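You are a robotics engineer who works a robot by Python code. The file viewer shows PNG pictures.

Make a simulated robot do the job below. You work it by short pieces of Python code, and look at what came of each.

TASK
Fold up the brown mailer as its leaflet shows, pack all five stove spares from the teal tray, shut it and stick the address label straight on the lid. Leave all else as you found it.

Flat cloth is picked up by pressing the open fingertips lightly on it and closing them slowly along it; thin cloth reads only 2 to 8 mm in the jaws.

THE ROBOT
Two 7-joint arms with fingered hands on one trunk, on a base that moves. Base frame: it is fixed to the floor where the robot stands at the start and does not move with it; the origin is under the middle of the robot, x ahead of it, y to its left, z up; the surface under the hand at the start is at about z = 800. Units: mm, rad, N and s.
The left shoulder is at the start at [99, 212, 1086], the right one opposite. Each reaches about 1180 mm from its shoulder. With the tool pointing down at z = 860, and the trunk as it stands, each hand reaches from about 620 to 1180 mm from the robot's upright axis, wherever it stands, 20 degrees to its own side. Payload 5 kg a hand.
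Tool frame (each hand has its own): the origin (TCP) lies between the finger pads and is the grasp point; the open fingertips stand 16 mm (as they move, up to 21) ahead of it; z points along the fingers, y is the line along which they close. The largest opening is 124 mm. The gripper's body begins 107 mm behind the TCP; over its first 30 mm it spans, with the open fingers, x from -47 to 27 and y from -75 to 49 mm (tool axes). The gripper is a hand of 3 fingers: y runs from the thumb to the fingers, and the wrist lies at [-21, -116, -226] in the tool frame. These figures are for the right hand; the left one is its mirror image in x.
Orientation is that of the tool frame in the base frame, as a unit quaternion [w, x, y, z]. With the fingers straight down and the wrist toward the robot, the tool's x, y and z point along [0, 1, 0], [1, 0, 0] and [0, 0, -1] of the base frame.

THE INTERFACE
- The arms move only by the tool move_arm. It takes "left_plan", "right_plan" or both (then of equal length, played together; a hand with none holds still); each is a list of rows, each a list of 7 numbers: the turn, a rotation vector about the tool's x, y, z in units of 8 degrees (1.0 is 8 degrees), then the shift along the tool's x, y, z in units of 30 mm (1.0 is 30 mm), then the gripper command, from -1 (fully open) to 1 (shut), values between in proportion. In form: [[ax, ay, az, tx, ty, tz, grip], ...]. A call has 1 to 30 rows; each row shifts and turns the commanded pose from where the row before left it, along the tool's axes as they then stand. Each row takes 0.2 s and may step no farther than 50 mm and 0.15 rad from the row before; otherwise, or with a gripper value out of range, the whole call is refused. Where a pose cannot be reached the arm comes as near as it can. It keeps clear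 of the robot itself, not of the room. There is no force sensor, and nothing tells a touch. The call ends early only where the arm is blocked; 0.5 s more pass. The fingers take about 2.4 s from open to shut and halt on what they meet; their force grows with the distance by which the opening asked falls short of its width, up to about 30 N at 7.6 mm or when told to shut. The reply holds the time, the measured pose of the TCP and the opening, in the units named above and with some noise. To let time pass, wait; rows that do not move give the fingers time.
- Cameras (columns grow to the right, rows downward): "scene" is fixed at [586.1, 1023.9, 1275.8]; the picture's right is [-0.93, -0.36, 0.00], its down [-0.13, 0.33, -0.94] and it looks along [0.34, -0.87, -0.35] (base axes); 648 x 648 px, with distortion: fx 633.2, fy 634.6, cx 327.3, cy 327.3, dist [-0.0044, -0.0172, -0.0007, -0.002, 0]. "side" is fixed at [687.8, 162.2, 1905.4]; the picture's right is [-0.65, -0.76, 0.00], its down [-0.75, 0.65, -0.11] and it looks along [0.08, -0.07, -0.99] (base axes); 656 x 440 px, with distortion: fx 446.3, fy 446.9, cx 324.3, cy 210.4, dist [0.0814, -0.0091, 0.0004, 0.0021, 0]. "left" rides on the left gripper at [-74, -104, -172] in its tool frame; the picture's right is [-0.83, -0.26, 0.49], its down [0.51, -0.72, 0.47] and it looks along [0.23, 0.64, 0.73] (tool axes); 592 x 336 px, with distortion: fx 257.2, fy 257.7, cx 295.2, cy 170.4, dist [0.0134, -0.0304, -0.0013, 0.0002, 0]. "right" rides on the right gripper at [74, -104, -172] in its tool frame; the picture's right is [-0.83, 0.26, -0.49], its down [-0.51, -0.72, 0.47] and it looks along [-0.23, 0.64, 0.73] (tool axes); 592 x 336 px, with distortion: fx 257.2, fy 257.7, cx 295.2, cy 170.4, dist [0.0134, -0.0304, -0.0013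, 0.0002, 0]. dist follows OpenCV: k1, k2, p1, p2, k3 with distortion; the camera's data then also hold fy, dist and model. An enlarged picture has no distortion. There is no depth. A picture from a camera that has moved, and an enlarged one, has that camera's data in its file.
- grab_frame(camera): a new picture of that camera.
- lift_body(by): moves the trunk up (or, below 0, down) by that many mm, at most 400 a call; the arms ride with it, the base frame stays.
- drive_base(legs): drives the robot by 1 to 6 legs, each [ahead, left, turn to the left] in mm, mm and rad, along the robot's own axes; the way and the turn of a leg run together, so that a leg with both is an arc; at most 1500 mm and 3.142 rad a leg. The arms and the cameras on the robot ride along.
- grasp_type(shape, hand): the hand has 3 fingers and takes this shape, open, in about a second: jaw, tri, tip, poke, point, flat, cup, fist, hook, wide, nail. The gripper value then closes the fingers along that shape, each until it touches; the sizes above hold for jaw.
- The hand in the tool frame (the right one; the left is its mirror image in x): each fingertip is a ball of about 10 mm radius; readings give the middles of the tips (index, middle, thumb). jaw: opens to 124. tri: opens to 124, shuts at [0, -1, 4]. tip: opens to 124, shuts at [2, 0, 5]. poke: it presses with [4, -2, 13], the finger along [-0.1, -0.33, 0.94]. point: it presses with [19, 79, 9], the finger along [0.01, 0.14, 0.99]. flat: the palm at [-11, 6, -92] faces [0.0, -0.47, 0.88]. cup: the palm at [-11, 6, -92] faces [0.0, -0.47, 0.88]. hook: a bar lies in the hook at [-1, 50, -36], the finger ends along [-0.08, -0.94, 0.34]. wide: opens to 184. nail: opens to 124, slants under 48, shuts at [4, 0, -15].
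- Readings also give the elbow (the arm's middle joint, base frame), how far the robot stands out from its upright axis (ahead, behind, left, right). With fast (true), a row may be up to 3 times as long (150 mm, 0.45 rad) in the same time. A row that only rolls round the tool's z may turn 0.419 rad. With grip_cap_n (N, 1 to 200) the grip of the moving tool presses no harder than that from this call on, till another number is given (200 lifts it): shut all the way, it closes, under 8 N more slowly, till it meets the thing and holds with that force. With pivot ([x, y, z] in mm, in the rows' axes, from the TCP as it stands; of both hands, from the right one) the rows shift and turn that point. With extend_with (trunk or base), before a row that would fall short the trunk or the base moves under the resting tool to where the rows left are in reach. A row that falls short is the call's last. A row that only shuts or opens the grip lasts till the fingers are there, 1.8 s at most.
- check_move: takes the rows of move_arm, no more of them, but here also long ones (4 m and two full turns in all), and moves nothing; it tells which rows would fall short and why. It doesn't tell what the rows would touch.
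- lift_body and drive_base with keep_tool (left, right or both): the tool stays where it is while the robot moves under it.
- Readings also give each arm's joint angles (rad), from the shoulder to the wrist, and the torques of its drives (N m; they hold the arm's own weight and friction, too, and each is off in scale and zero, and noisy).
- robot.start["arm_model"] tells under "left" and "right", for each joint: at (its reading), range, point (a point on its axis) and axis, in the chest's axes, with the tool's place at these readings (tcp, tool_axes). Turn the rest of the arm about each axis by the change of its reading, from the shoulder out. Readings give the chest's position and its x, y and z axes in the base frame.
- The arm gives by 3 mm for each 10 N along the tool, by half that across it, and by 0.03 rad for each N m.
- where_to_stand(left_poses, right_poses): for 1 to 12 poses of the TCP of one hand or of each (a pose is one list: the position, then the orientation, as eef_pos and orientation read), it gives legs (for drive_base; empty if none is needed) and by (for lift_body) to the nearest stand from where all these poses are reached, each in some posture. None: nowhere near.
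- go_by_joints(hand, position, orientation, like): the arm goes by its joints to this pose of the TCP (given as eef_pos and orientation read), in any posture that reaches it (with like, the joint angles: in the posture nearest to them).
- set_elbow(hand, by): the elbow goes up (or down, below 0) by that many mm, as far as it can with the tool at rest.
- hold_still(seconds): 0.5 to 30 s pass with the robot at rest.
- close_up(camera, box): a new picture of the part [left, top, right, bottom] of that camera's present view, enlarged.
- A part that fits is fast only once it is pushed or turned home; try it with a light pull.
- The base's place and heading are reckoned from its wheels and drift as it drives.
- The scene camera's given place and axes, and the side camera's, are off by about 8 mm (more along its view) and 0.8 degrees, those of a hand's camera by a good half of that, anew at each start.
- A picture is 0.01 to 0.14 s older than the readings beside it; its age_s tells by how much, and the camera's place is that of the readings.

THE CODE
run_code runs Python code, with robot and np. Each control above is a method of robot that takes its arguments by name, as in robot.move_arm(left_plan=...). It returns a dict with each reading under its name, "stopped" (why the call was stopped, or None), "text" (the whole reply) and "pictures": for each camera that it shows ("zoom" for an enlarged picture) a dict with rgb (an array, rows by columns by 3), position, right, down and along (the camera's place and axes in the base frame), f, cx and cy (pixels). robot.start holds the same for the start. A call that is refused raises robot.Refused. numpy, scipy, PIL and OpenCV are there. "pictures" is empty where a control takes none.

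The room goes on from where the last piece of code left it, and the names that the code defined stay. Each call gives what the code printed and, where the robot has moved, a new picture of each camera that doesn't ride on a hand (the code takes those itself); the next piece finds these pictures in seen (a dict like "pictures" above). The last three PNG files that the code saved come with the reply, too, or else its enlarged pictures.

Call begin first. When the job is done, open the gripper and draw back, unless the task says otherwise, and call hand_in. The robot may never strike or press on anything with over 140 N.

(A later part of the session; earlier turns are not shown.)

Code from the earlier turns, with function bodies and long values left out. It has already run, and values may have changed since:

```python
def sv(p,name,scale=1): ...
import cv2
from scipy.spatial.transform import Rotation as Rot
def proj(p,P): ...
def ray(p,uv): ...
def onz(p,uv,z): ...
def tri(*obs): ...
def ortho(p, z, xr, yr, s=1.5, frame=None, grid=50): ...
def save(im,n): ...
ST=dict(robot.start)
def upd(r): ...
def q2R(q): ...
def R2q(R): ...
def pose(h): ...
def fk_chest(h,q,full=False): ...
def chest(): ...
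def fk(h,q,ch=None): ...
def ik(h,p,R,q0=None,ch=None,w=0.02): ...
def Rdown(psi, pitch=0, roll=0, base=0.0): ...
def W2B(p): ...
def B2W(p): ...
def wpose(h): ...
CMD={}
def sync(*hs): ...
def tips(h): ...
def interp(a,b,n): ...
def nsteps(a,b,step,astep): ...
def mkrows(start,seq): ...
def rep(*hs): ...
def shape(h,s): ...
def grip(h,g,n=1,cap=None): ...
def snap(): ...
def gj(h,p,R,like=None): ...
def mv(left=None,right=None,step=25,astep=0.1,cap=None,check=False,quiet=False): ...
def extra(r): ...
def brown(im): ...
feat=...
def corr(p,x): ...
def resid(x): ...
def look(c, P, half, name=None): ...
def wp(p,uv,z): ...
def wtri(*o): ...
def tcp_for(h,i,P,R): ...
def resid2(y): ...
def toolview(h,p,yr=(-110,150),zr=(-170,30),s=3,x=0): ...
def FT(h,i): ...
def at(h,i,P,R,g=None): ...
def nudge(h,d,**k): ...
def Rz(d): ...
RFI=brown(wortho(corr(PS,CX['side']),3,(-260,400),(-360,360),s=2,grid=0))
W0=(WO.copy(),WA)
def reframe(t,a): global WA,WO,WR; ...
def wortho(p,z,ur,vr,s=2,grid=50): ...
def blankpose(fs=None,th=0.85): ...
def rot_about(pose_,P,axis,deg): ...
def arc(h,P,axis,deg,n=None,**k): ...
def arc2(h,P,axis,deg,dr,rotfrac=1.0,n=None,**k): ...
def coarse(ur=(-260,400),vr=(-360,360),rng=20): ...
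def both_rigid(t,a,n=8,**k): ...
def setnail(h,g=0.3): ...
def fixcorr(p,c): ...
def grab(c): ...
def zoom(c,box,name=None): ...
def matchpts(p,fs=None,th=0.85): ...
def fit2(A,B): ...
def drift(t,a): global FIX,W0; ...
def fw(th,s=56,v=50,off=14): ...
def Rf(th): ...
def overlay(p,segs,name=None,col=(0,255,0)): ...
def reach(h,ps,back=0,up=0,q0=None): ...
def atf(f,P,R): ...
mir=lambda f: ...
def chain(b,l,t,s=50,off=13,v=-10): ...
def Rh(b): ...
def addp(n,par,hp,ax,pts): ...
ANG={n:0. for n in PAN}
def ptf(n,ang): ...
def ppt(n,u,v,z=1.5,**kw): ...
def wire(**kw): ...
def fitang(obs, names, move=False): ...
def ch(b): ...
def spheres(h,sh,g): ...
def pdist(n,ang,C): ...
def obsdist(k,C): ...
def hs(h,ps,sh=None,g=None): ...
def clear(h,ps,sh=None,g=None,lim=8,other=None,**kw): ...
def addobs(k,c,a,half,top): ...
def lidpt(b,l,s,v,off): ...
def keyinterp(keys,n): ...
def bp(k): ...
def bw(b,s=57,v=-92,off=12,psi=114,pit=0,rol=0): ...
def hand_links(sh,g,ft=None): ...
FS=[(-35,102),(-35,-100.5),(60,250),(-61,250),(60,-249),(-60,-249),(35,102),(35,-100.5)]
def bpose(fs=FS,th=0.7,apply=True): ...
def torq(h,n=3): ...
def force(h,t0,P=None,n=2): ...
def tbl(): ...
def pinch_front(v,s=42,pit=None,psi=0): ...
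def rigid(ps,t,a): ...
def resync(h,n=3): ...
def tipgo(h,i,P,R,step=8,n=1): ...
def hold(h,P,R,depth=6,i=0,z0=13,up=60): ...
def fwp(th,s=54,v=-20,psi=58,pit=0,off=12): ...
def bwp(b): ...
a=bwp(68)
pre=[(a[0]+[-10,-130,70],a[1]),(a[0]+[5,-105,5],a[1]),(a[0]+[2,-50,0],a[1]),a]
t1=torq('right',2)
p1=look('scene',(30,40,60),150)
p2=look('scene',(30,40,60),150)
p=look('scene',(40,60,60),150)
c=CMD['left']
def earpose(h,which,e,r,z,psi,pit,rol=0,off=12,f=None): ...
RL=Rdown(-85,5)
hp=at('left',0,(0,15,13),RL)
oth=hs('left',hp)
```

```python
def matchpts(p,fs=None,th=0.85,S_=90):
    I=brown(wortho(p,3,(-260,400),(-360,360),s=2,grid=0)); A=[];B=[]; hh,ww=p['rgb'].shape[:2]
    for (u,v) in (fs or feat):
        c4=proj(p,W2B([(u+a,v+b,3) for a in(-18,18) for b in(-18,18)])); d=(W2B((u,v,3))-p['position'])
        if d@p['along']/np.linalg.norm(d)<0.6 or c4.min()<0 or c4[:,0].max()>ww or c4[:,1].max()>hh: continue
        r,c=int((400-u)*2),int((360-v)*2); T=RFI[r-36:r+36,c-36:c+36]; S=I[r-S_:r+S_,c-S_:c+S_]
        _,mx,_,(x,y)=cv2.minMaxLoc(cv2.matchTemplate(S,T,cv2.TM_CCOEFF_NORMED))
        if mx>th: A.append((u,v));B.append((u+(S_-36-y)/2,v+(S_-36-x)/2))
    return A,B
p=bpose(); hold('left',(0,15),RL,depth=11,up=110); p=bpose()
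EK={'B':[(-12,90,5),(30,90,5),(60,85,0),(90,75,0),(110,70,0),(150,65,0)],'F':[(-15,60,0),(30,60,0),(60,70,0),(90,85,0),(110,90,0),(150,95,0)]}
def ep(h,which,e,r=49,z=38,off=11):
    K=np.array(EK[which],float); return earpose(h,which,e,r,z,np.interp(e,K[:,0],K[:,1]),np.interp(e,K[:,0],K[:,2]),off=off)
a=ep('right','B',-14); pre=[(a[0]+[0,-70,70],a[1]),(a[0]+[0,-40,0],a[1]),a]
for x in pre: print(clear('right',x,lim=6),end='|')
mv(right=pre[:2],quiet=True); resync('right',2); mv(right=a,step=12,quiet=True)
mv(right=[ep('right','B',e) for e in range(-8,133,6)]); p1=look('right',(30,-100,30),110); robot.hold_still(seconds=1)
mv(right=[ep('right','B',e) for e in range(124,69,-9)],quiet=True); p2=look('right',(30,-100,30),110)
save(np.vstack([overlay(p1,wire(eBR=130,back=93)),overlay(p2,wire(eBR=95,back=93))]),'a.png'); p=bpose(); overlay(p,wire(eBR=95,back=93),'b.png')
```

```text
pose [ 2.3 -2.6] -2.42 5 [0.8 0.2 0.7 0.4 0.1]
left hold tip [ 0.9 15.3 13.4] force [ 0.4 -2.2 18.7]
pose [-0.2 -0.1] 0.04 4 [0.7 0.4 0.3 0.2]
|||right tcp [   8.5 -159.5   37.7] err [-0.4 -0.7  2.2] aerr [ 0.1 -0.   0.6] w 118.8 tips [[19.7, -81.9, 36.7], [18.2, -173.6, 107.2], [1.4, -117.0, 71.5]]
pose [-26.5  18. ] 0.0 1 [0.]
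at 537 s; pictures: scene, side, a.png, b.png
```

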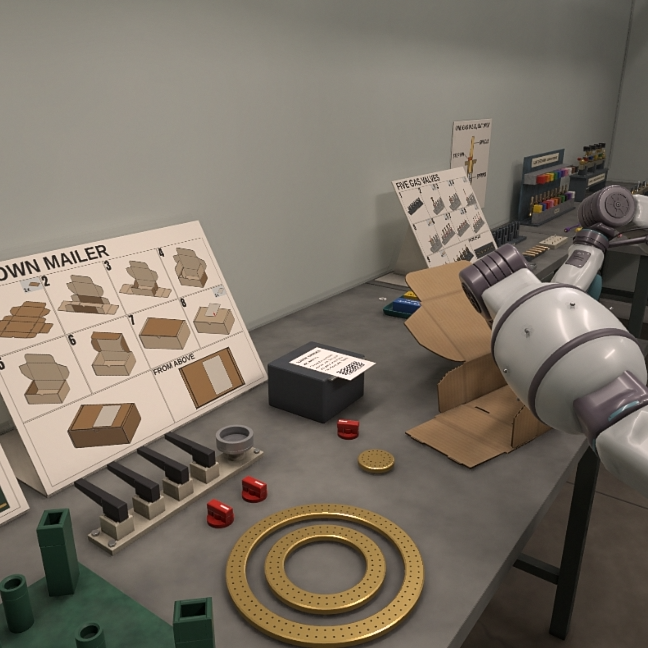

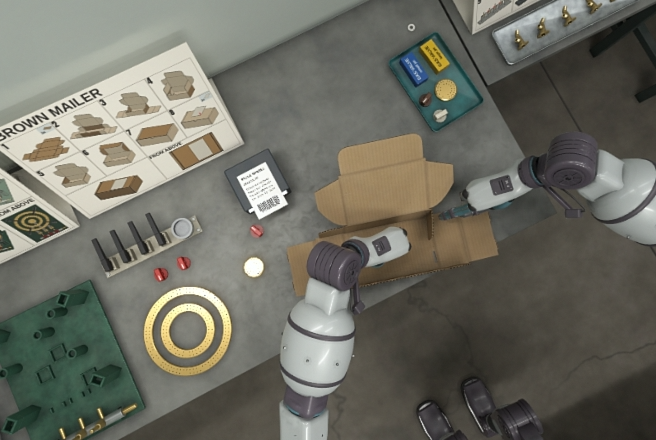

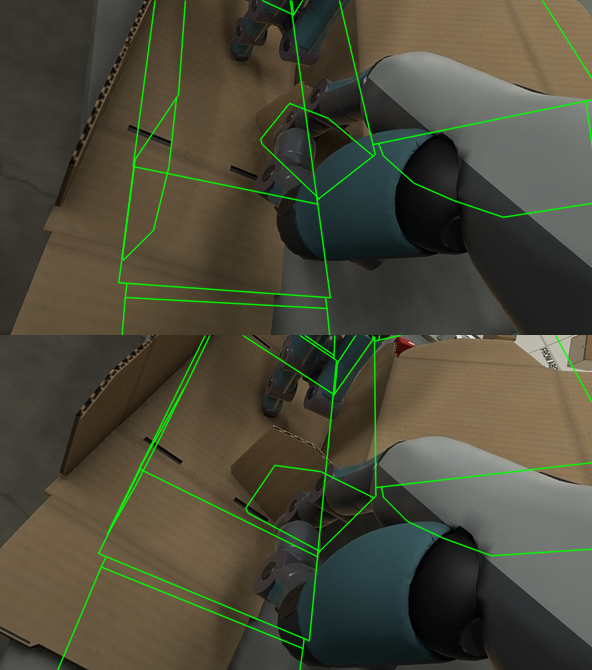

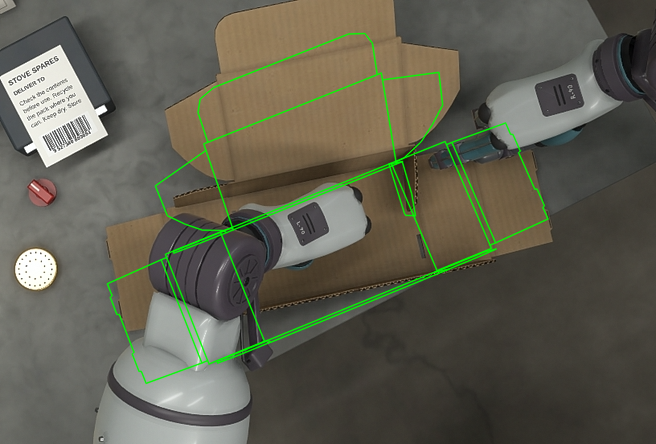

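```python
reframe((26.5,-18),0)
rep(); c=CMD['right']; mv(right=[(c[0]+[0,-30,5],None),(c[0]+[0,-70,90],None)],quiet=True)
c=CMD['left']; mv(left=[(c[0]+[0,0,15],None),(c[0]+[-5,0,120],None),((-130,150,200),Rdown(-30,10))],quiet=True); resync('left')
reframe((-2,0),-12)
def bpose(fs=FS,th=0.7,apply=True):
    p=look('side',(0,0,0),260,'_z.jpg'); A,B=matchpts(p,fs,th); A=np.array(A,float);B=np.array(B,float); best=None
    for i in range(len(A)):
        for j in range(i):
            da=A[i]-A[j];db=B[i]-B[j]
            if np.linalg.norm(da)<100: continue
            an=np.arctan2(da[0]*db[1]-da[1]*db[0],da@db); Rm=np.array([[np.cos(an),-np.sin(an)],[np.sin(an),np.cos(an)]]); t=(B[i]+B[j]-Rm@(A[i]+A[j]))/2; k=np.linalg.norm(A@Rm.T+t-B,axis=1)<2
            if best is None or k.sum()>best.sum(): best=k
    if best is None or best.sum()<3: print('pose: no fit',len(A)); return p
    A=A[best];B=B[best]; a0=A-A.mean(0);b0=B-B.mean(0); an=np.arctan2((a0[:,0]*b0[:,1]-a0[:,1]*b0[:,0]).sum(),(a0*b0).sum()); Rm=np.array([[np.cos(an),-np.sin(an)],[np.sin(an),np.cos(an)]]); t=(B-A@Rm.T).mean(0)
    print('pose',t,round(np.degrees(an),2),len(A))
    if apply: reframe(t,np.degrees(an))
    return p
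p=bpose(); p=bpose(); overlay(p,wire(eBR=90,back=90),'a.png'); ps=look('scene',(20,0,50),150); overlay(ps,wire(eBR=90,back=90),'b.png'); print(tbl())
```

```text
left tcp [ 5.  19.1 17.5] err [ 0.2  2.4 11.5] aerr [-0.4  0.2  0. ] w 0.0 tips [[0.7, 16.9, 14.7], [18.1, 30.0, 74.5], [-3.4, 27.5, 66.7]]
right tcp [  31.4 -209.7   38.3] err [ 1.2 -0.5  1.4] aerr [0.3 0.1 0. ] w 119.0 tips [[23.5, -130.9, 38.6], [44.3, -221.4, 107.7], [14.6, -170.2, 72.3]]
pose [-8.3  7.8] 1.62 5
pose [0.  0.2] 0.04 5
([array([-147.8,  178.4,    0. ]), array([-83.4, -63.2,   0. ]), array([ -19. , -304.8,    0. ])], np.float64(14.922151808267664), array([ 94.4, -15.8,   0. ]))
at 544 s; pictures: scene, side, a.png, b.png
```

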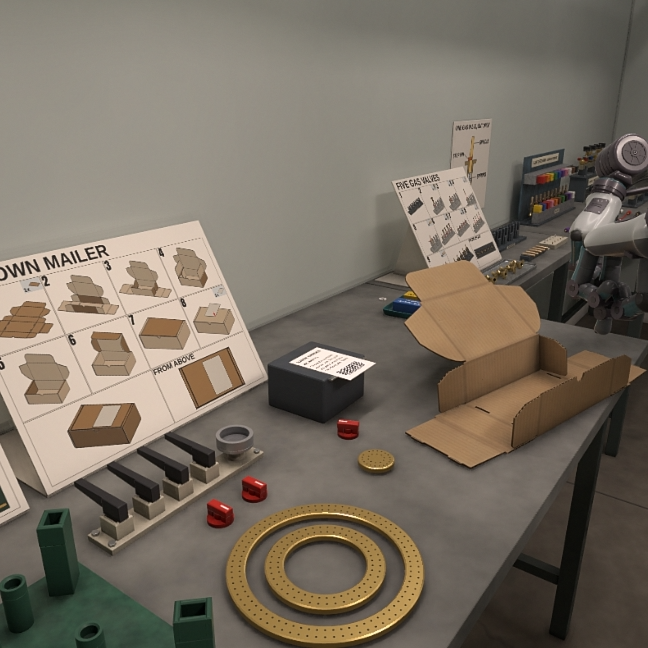

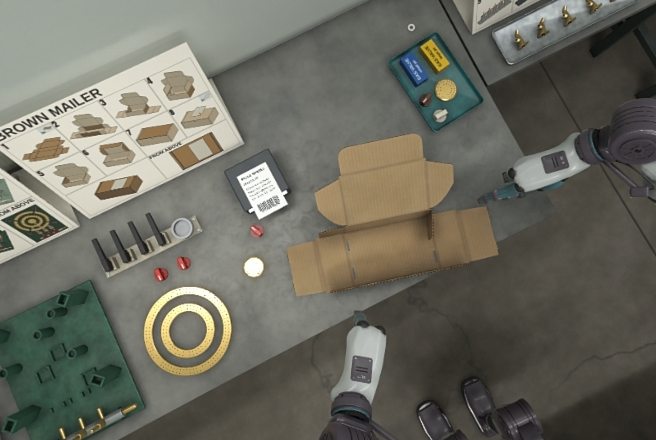

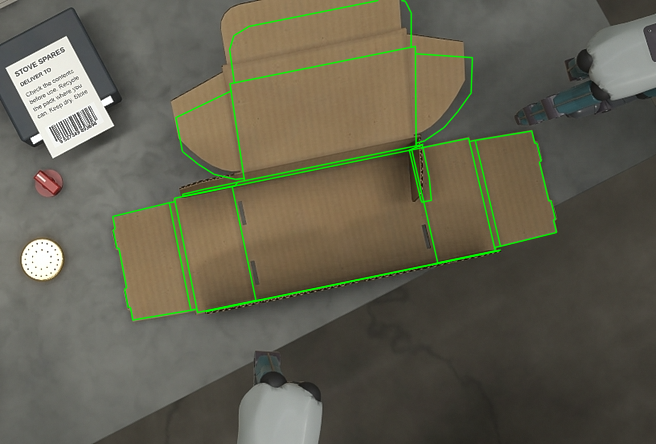

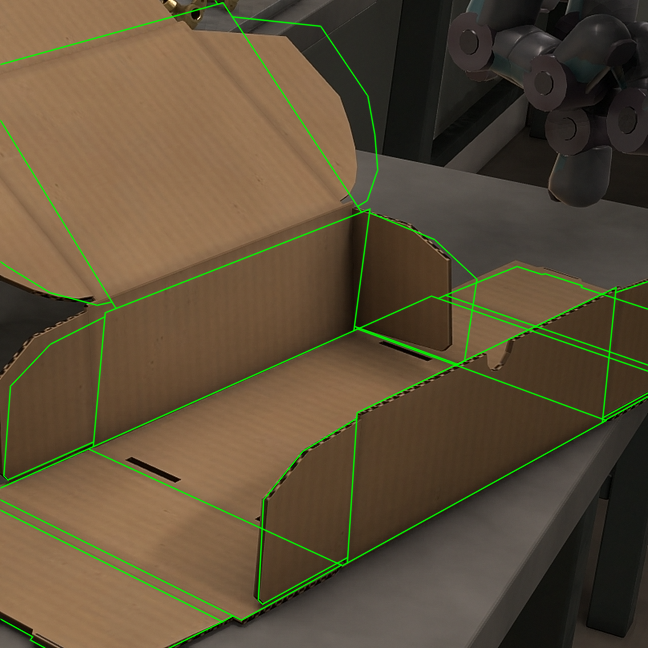

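```python
ANG.update(back=82,eBR=83,lid=-47,front=94)
shape('left','jaw'); grip('left',0.5,1,cap=200); grip('left',-1,2); print(ST['left_fingertips'])
def hold2(h,c,psi,N=30,up=95,pit=0,rol=0,z0=17.5):
    R=Rdown(psi,pit,rol); mv(**{h:((c[0],c[1],z0+up),R)},quiet=True); mv(**{h:((c[0],c[1],z0+7),R)},step=15,quiet=True); resync(h,2); t0=torq(h,2); z=z0-4
    for i in range(5):
        mv(**{h:((c[0],c[1],z),R)},step=4,quiet=True); F=force(h,t0)
        if F[2]>N-3 or z<z0-18: break
        z-=min(5,(N-F[2])/2.5)
    print(h,'z',z,'F',F,tips(h).round(1).tolist(),ST[h+'_fingertips'])
hp=(np.array([-33,2,17.]),Rdown(-90)); print(reach('left',[hp])[0],clear('left',hp,lim=5),'|',[clear('right',ep('right','B',e),eBR=e,back=90,other=hs('left',hp),lim=5) for e in(90,110,135)])
hold2('left',(-33,2),-90,N=32); p=bpose()
```

```text
[[-9.4, 70.8, 5.0], [16.6, 70.5, 5.0], [-1.0, -73.9, 1.7]]
['0.69'] I3-floor:0 M3-floor:0 T3-floor:0 M3-table:2 I3-table:4 T3-table:4 | ['I3-eBR:2', 'I3-eBR:3 I3-other:5', 'I2-other:2 I3-eBR:3 I1-other:4 T3-other:4']
left z -1.909051767630669 F [ 0.9  7.7 32.2] [[-43.0, -68.1, 11.9], [-18.3, -69.6, 12.4], [-33.7, 74.4, 11.2]] [[-9.4, 70.8, 5.0], [15.3, 72.3, 4.9], [-0.3, -71.6, 1.7]]
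pose: no fit 2
at 560 s; pictures: scene, side, 581_zoom.png
```

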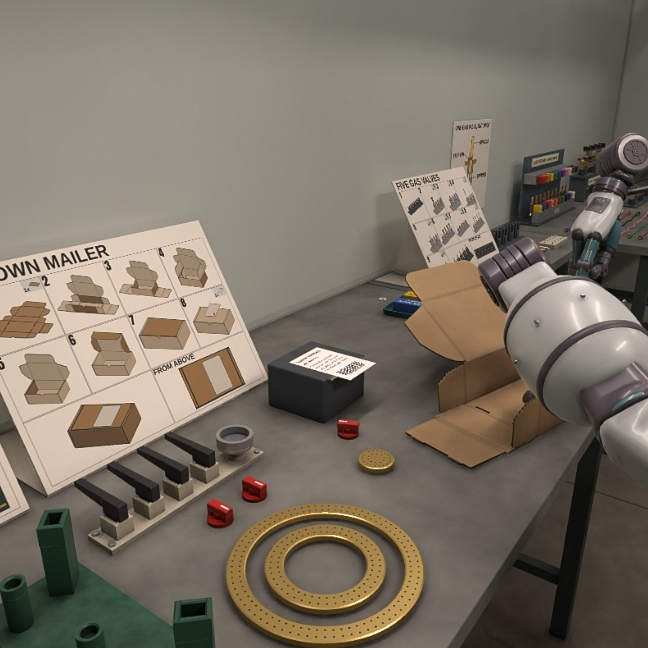

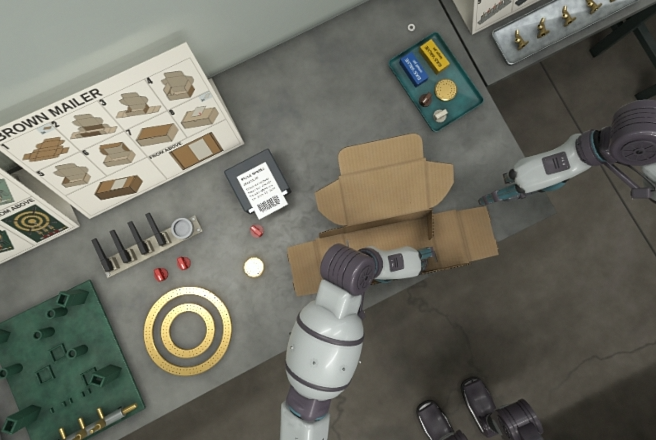

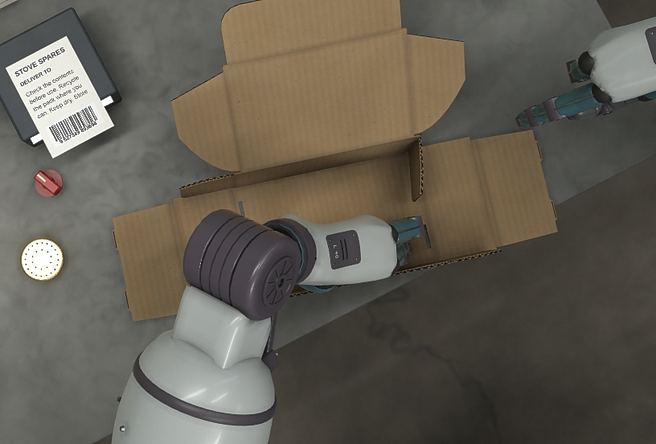

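```python
a=ep('right','B',65); mv(right=[(a[0]+[0,-45,60],a[1]),(a[0]+[0,-25,0],a[1])],quiet=True); resync('right',2); mv(right=a,step=10,quiet=True); t1=torq('right',2)
mv(right=[ep('right','B',e) for e in range(70,101,5)],quiet=True); print(force('right',t1,tips('right')[0]))
mv(right=[ep('right','B',e) for e in range(105,136,5)]); print(force('right',t1,tips('right')[0])); p1=look('side',(10,-110,30),100)
mv(right=[ep('right','B',e) for e in range(128,70,-8)],quiet=True); c=CMD['right']; mv(right=[(c[0]+[-10,-40,0],None),(c[0]+[-30,-70,70],None)],quiet=True); p2=look('side',(10,-110,30),100)
save(np.vstack([overlay(p1,wire(eBR=135,back=90)),overlay(p2,wire(eBR=95,back=85))]),'a.png')
```

```text
[-1.  -1.7  2.2]
right tcp [  10.5 -155.    35.8] err [ 0.3  0.4 -0.1] aerr [-0.1 -0.4  0.1] w 119.0 tips [[23.0, -76.7, 35.6], [19.5, -169.0, 105.4], [4.1, -112.2, 69.4]]
[-2.3 -4.9  3.2]
at 575 s; pictures: scene, side, a.png
```

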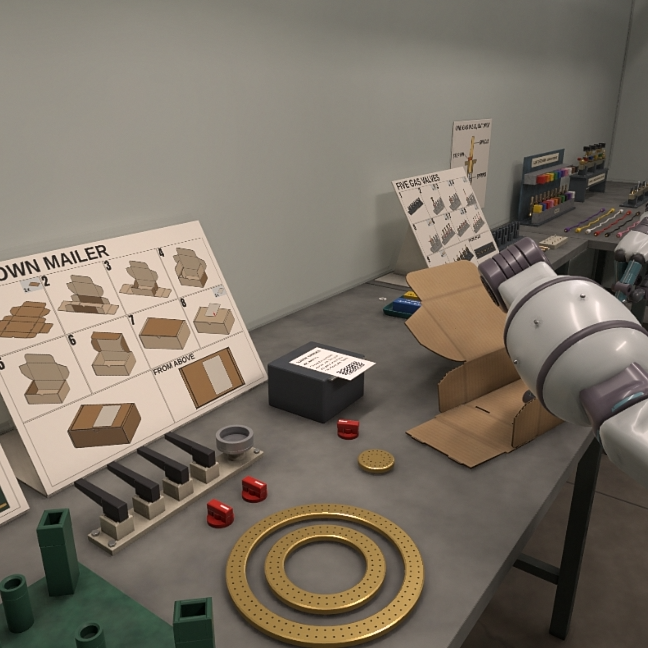

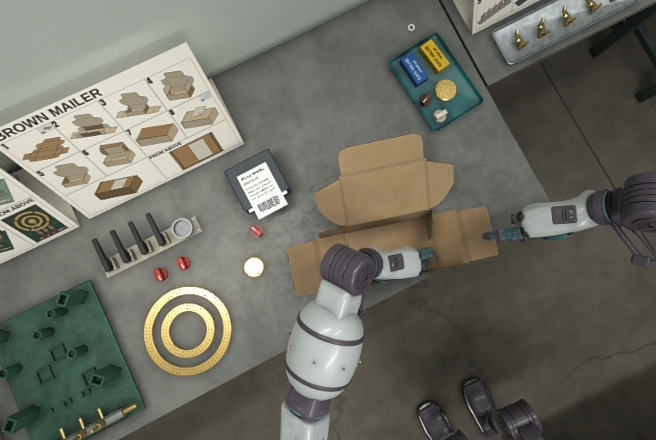

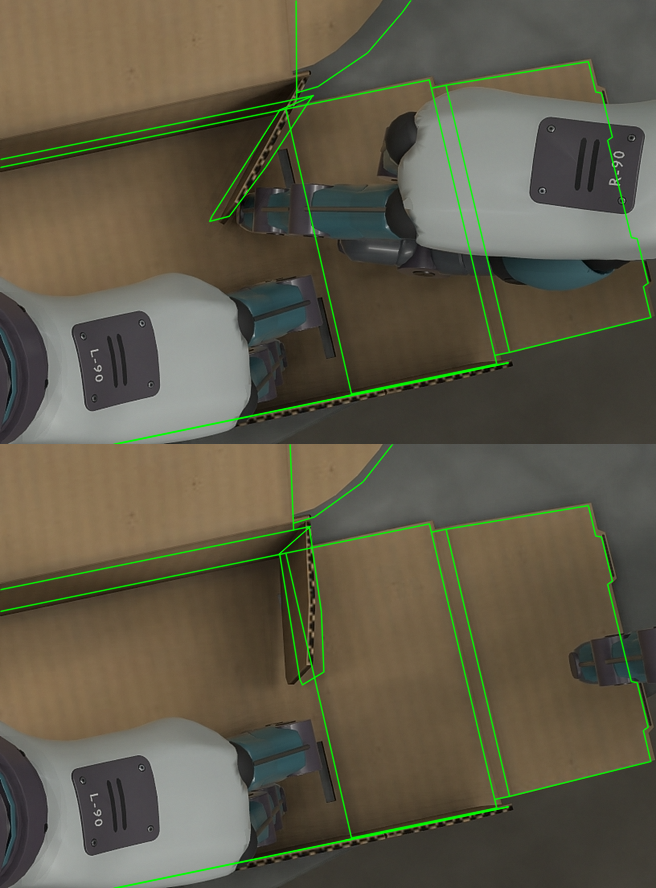

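```python
ANG.update(eBR=99)
def unhold(h,up=100):
    c=CMD[h]; p=wpose(h)[0]; mv(**{h:[(np.r_[c[0][:2],p[2]+6],None)]},step=8,quiet=True); mv(**{h:[(np.r_[c[0][:2],p[2]+up],None)]},quiet=True)
unhold('left',20)
hp=(np.array([30,14,17.]),Rdown(-88)); print(reach('left',[hp])[0],clear('left',hp,lim=5),'|',[clear('right',ep('right','F',e),eFR=max(e,0),other=hs('left',hp),lim=5) for e in(-15,0,45,90,110,135)])
hold2('left',(30,14),-88,N=32,up=20)
a=ep('right','F',-16); pre=[(a[0]+[0,-30,90],a[1]),(a[0]+[-6,-6,0],a[1])]; print(reach('right',pre)[0],[clear('right',x) for x in pre])
mv(right=pre,quiet=True); resync('right',2); mv(right=a,step=10,quiet=True)
mv(right=[ep('right','F',e) for e in range(-10,131,5)]); p1=look('side',(-10,-110,30),100)
mv(right=[ep('right','F',e) for e in range(124,70,-8)],quiet=True); c=CMD['right']; mv(right=[(c[0]+[5,-40,0],None),(c[0]+[0,-70,70],None)],quiet=True); p2=look('side',(-10,-110,30),100)
save(np.vstack([overlay(p1,wire(eFR=130)),overlay(p2,wire(eFR=95))]),'a.png')
```

```text
['0.67'] I3-floor:0 M3-floor:0 T3-floor:0 M3-table:2 I3-table:4 T3-table:4 | ['', 'I3-eFR:2 I2-eFR:4', 'I3-eFR:2', 'I3-eFR:2', 'I3-eFR:1', 'I3-eFR:1 I2-eFR:5']
left z -0.05588176149675217 F [-2.2  4.2 30. ] [[24.0, -58.9, 12.5], [49.8, -59.2, 13.2], [28.3, 83.3, 13.5]] [[-9.4, 70.8, 5.0], [16.3, 71.9, 4.8], [-0.6, -71.1, 0.4]]
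['0.18', '0.21'] ['', '']
right tcp [  -1.  -161.4   40. ] err [-1.9 -4.5  3.4] aerr [0.3 0.2 2.1] w 0.0 tips [[-24.4, -86.4, 39.9], [14.1, -169.9, 109.4], [-26.2, -126.6, 74.0]]
at 602 s; pictures: scene, side, a.png
```

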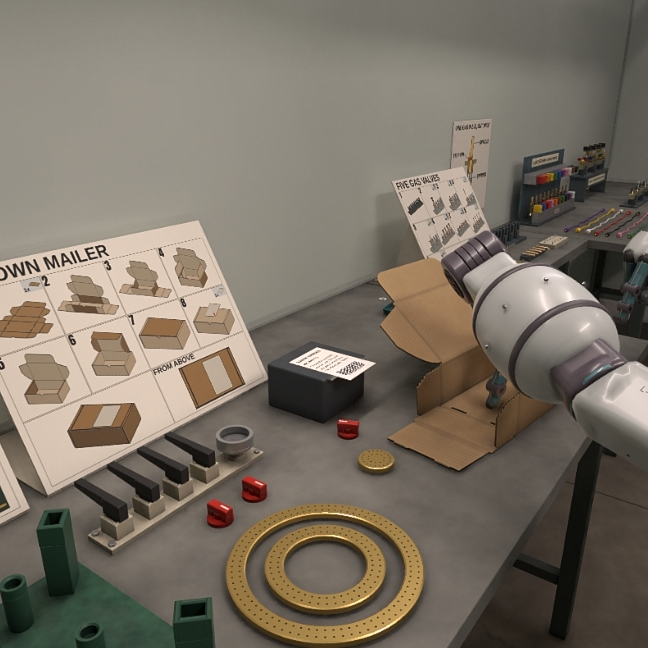

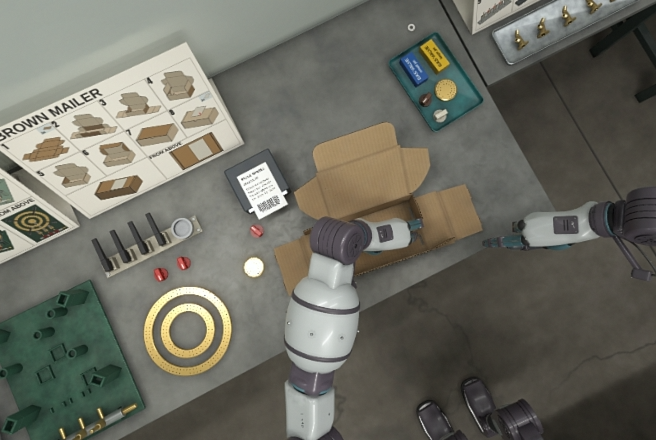

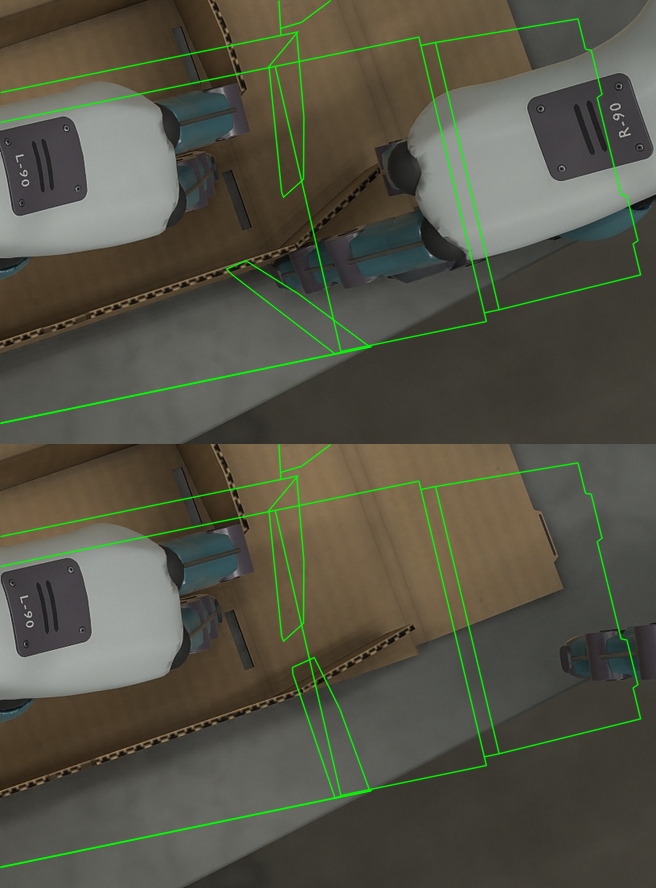

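```python
rep('left'); unhold('left',120); mv(left=((-130,200,210),Rdown(-30,10)),quiet=True); resync('left')
reframe((32,24),8); p=bpose(); p=bpose(); overlay(p,wire(eFR=12),'a.png'); print(tbl())
mv(right=((-130,-200,90),Rdown(45,15)),quiet=True); look('right',(-67,-140,15),50,'b.png'); ps=look('scene',(0,0,40),150); overlay(ps,wire(eFR=12),'c.png')
```

```text
left tcp [33.3 12.4 16.3] err [ 3.3 -1.6 16.4] aerr [-1.4 -1.4  0.5] w 113.9 tips [[27.1, -58.9, 12.9], [52.1, -59.4, 14.6], [29.1, 83.5, 13.8]]
pose [3.1 2.8] -1.05 6
pose [-0.2 -0.1] -0.01 6
([array([-162.6,  172.2,    0. ]), array([-127.9,  -75.4,    0. ]), array([ -93.2, -323. ,    0. ])], np.float64(7.97467688569161), array([ 54.3, -49.9,   0. ]))
at 615 s; pictures: scene, side, a.png, b.png, c.png
```

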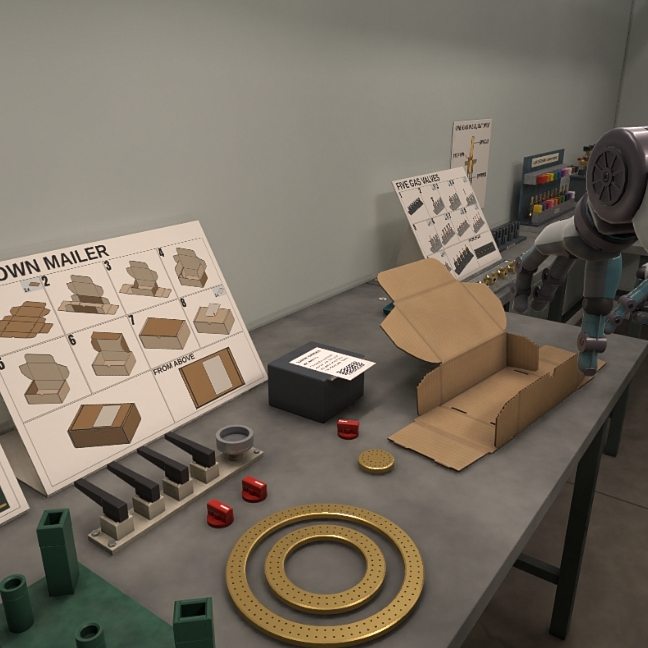

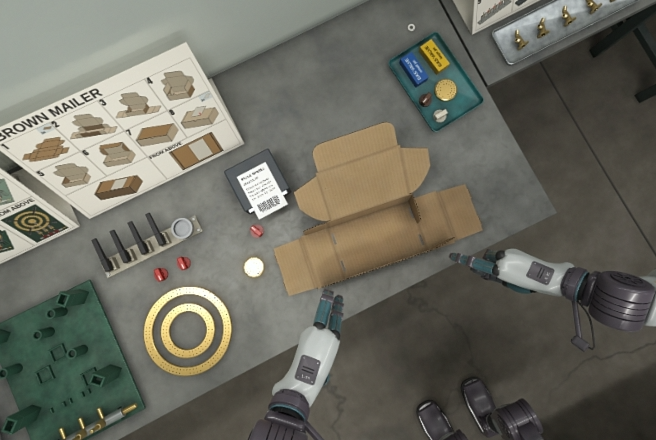

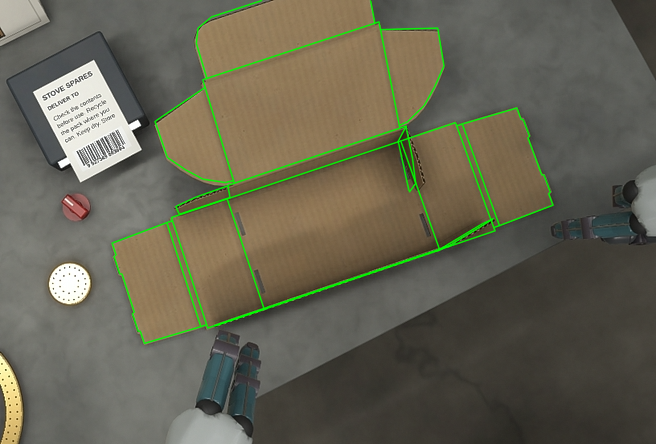

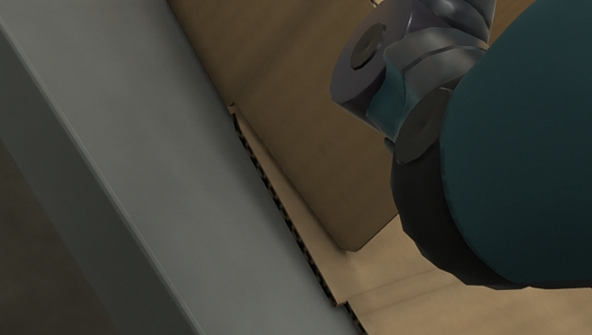

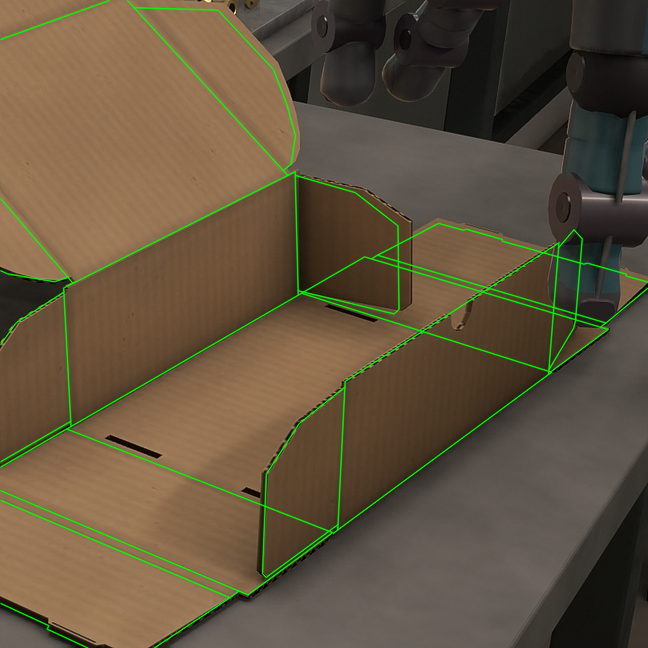

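```python
ANG.update(eFR=12,eBR=88)
hold2('left',(30,26),-88,N=26,up=110)
FP=FT('right',0)
def inwall(th,v=-80): return atf(FP,ppt('front',-67.5-57,v,1.5+12,front=th),Rdown(75,-5))
print([clear('right',inwall(t),front=min(t,94),other=hs('left',CMD['left']),lim=4) for t in(100,90,72)])
a=inwall(102); mv(right=[(a[0]+[0,-20,60],a[1]),(a[0]+[0,0,30],a[1])],quiet=True); resync('right',2); mv(right=a,step=10,quiet=True)
mv(right=[inwall(t) for t in range(98,71,-4)],quiet=True); mv(right=[inwall(t) for t in range(80,99,6)],quiet=True); c=CMD['right']; mv(right=[(c[0]+[0,0,40],None),(c[0]+[-60,-70,45],None)],quiet=True)
p=look('side',(0,0,30),200); overlay(p,wire(front=83),'a.png')
EK['F']=[(-15,35,5),(30,50,5),(60,68,0),(90,85,0),(110,90,0),(150,95,0)]
def ep2(h,which,e,r=49): return ep(h,which,e,r=r,z=np.interp(e,[45,90],[16,36]))
for e in(-10,12,30,45,60,90,130): ps=ep2('right','F',e); print(e,reach('right',[ps])[0],clear('right',ps,eFR=max(e,12),front=86,other=hs('left',CMD['left']),lim=5))
```

```text
left z 2.7973286508269957 F [ 0.9  5.5 23.7] [[22.2, -45.5, 12.6], [46.2, -45.4, 14.1], [25.0, 95.8, 11.4]] [[-9.4, 70.8, 5.0], [14.6, 71.7, 3.8], [-1.0, -70.2, 2.3]]
['I2-front:2', 'I2-front:-3 I3-front:0', 'I3-front:-1 I2-front:1']
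-10 ['0.25'] I3-table:3
12 ['0.34'] I3-sR:0 I3-eFR:1 I3-table:3 I2-eFR:5
30 ['0.43'] I3-sR:-1 I3-eFR:1 I3-table:2
45 ['0.54'] I3-sR:-1 I3-eFR:2 I3-table:2
60 ['0.66'] I3-eFR:2
90 ['0.83'] I3-eFR:3
130 ['0.79'] I3-eFR:4
at 637 s; pictures: scene, side, a.png
```

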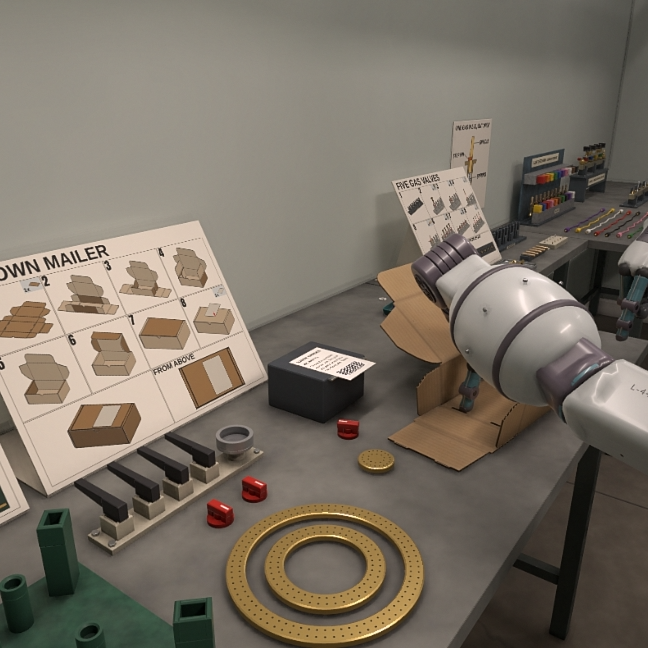

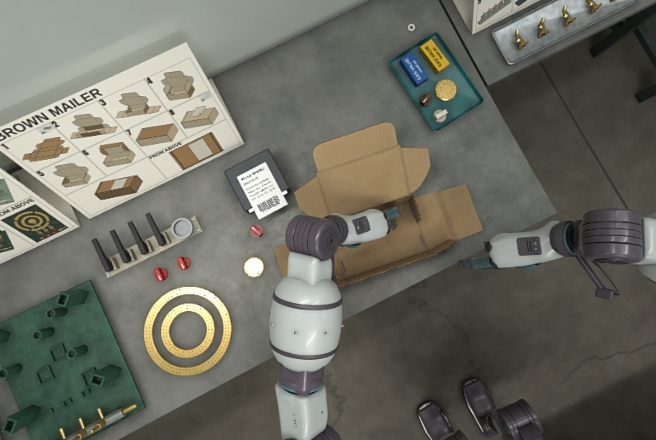

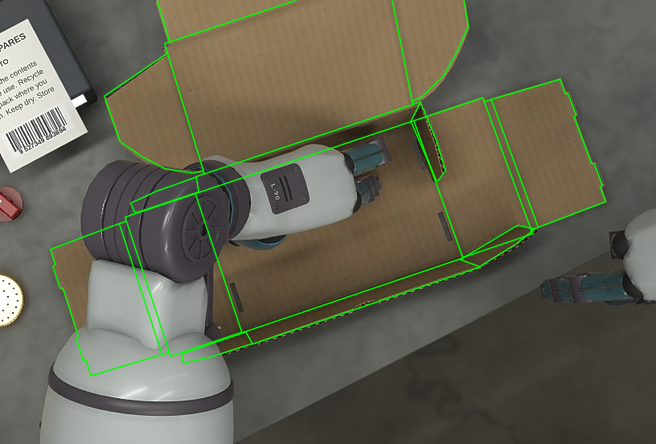

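```python
ANG.update(front=81)
def slip(fs=[(60,250),(60,-249),(-60,-249),(-61,250)]):
    p=look('side',(0,0,0),260,'_z.jpg'); A,B=matchpts(p,fs,0.75); d=np.array(B)-np.array(A); print('slip',d.round(1).tolist()); return np.abs(d).max(1).min() if len(d) else 99
def earpose(h,which,e,r,z,psi,pit,rol=0,off=12,f=None):
    s=1 if h=='left' else -1; k='L' if s>0 else 'R'; n='e'+which+k; u=(67+z-1.5) if which=='B' else -(67.5+z-1.5)
    P=ppt(n,u,s*(104+r),1.5-off,**{n:e,'back':87,'front':87}); P[2]=z
    return atf(FT(h,0) if f is None else f,P,Rdown(-s*psi,pit,-s*rol))
def ep2(h,which,e,r=49): return ep(h,which,e,r=r,z=np.interp(e,[45,90],[17.5,35]))
a=ep2('right','F',-8); mv(right=[(a[0]+[-15,-10,70],a[1]),(a[0]+[-8,-3,4],a[1])],quiet=True); resync('right',2); mv(right=a,step=8,quiet=True)
mv(right=[ep2('right','F',e) for e in range(-3,48,5)])
if slip()<3:
    mv(right=[ep2('right','F',e) for e in range(52,133,5)]); p1=look('side',(-10,-110,30),100)
    mv(right=[ep2('right','F',e) for e in range(124,70,-8)],quiet=True); c=CMD['right']; mv(right=[(c[0]+[5,-40,0],None),(c[0]+[0,-70,70],None)],quiet=True); p2=look('side',(-10,-110,30),100)
    save(np.vstack([overlay(p1,wire(eFR=130)),overlay(p2,wire(eFR=95))]),'a.png')
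```

```text
right tcp [ -61.3 -221.7   13.4] err [ 0.6  0.7 -1.4] aerr [-0.2  0.3  0.2] w 119.0 tips [[-39.0, -145.5, 16.0], [-54.5, -238.8, 82.5], [-63.1, -179.6, 48.3]]
slip [[0.0, -1.0], [20.5, 27.0]]
right tcp [  -2.5 -154.8   33.9] err [ 1.2  1.  -1. ] aerr [ 0.  -0.1 -0. ] w 119.0 tips [[-24.3, -78.3, 34.0], [12.0, -163.4, 103.4], [-26.7, -119.0, 67.6]]
at 654 s; pictures: scene, side, a.png
```

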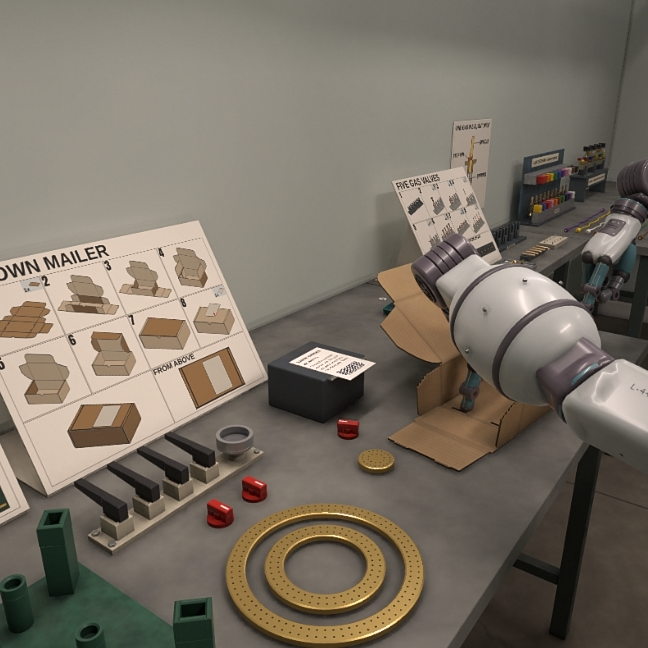

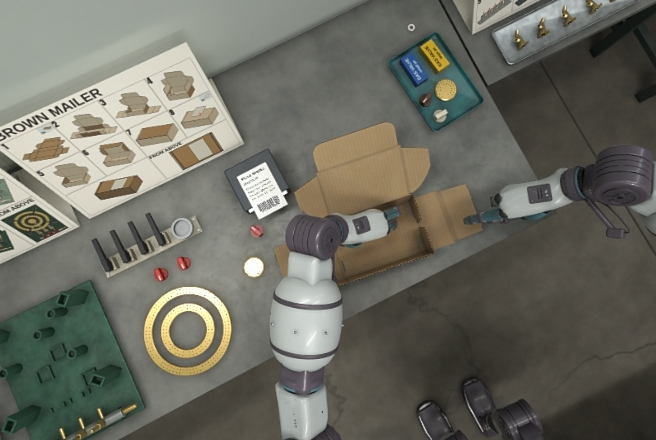

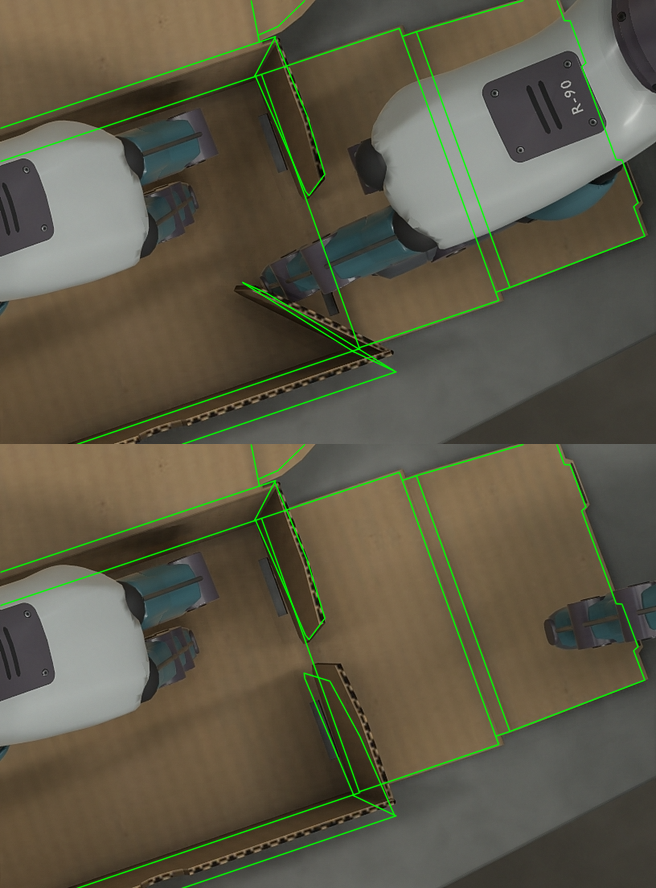

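```python
ANG.update(front=87,eFR=87)
def repush(h,which,emax,wait=1.5):
    s=1 if h=='left' else -1
    a=ep2(h,which,72); mv(**{h:[(a[0]+[0,30*s,50],a[1]),(a[0]+[0,12*s,0],a[1]),a]},quiet=True)
    mv(**{h:[ep2(h,which,e) for e in np.linspace(78,emax,10)]},quiet=True); robot.hold_still(seconds=wait)
    mv(**{h:[ep2(h,which,e) for e in np.linspace(emax-8,76,6)]},quiet=True); c=CMD[h]; mv(**{h:[(c[0]+[0,30*s,0],None),(c[0]+[0,50*s,60],None)]},quiet=True)
repush('right','F',137); print(clear('right',ep2('right','B',112),eBR=112,other=hs('left',CMD['left']),lim=5)); repush('right','B',112)
p2=look('side',(-10,-110,30),100); overlay(p2,wire(eFR=97,eBR=95),'a.png')
```

```text
I3-eBR:3
at 674 s; pictures: scene, side, a.png
```

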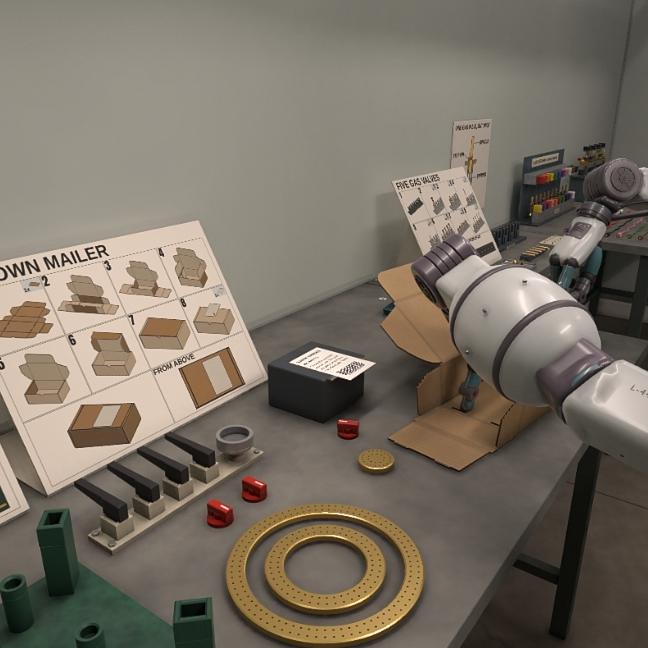

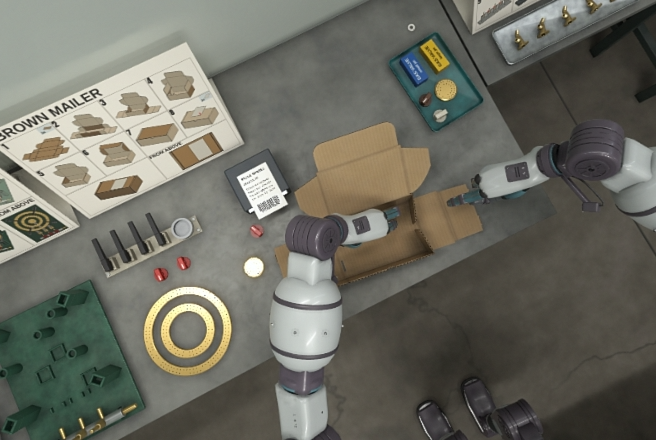

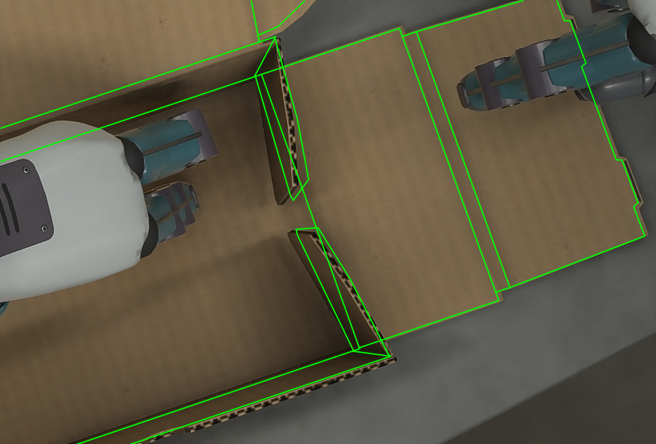

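```python
ANG.update(eFR=99,eBR=99)
unhold('left',120); mv(left=((-130,240,210),Rdown(-40,10)),quiet=True); shape('left','point'); grip('left',1,2); print(ST['left_fingertips'])
def setjaw(h,g=-1,cap=200):
    shape(h,'jaw'); grip(h,0.6,1,cap=cap); grip(h,-1,1)
    if g>-1: grip(h,g,2)
    print(h,ST[h+'_fingertips'])
mv(right=((-60,-180,150),Rdown(40,5)),quiet=True); setjaw('right',0.3)
def pinchwall(h,v,z=24,cap=25,pit=3):
    R=Rdown(0,pit); u=-67.5-(z-4)*np.cos(np.radians(ANG['front']))
    mv(**{h:((u-2,v,120),R)},quiet=True); resync(h,2); mv(**{h:((u,v,z),R)},step=14,quiet=True); grip(h,1,1,cap=cap); rep(h)
pinchwall('right',-25)
print(tbl()); ps=CMD['right']; Q=Rot.from_euler('z',W0[1]).as_matrix(); tgt=B2W(W0[0]+Q@[-85,-25,0]); da=tbl()[1]; print(tgt,da)
mv(right=[rigid((ps[0]+[0,0,2],ps[1]),tgt[:2]*f,(da-3)*f) for f in np.linspace(0.1,1,10)],step=8)
c=CMD['right']; mv(right=(c[0]+[0,0,-2],None),quiet=True); grip('right',0.3,2); mv(right=(c[0]+[0,0,100],None),quiet=True)
reframe(tgt[:2],da); p=bpose(); p=bpose(); overlay(p,wire(),'a.png'); print(tbl())
```

```text
[[-17.9, 73.5, 3.2], [14.0, -8.8, -69.6], [-23.5, 37.2, -30.4]]
right [[7.9, 30.7, 5.0], [-15.6, 31.2, 5.1], [-0.4, -33.3, 3.2]]
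right tcp [-68.1 -23.5  24.6] err [0.5 1.5 0.6] aerr [0.  0.1 0.1] w 0.0 tips [[-61.4, -15.8, 19.5], [-59.4, -38.5, 21.6], [-80.1, -23.8, 21.8]]
([array([-162.6,  172.2,    0. ]), array([-127.9,  -75.4,    0. ]), array([ -93.2, -323. ,    0. ])], np.float64(7.97467688569161), array([ 54.3, -49.9,   0. ]))
[-26.4 -86.4   0. ] 7.97467688569161
right tcp [ -92.5 -116.6   27.2] err [0.  0.7 1.2] aerr [-0.1 -0.1  0.2] w 0.0 tips [[-89.7, -105.3, 22.7], [-83.1, -130.9, 22.5], [-104.0, -115.8, 23.4]]
pose [-7.3  6.3] 2.32 4
pose [0.1 0.1] 0.05 4
([array([-80.5, 272.1,   0. ]), array([-90.9,  22.3,   0. ]), array([-101.2, -227.5,    0. ])], np.float64(-2.366232864833091), array([93. , 14.7,  0. ]))
at 710 s; pictures: scene, side, a.png
```

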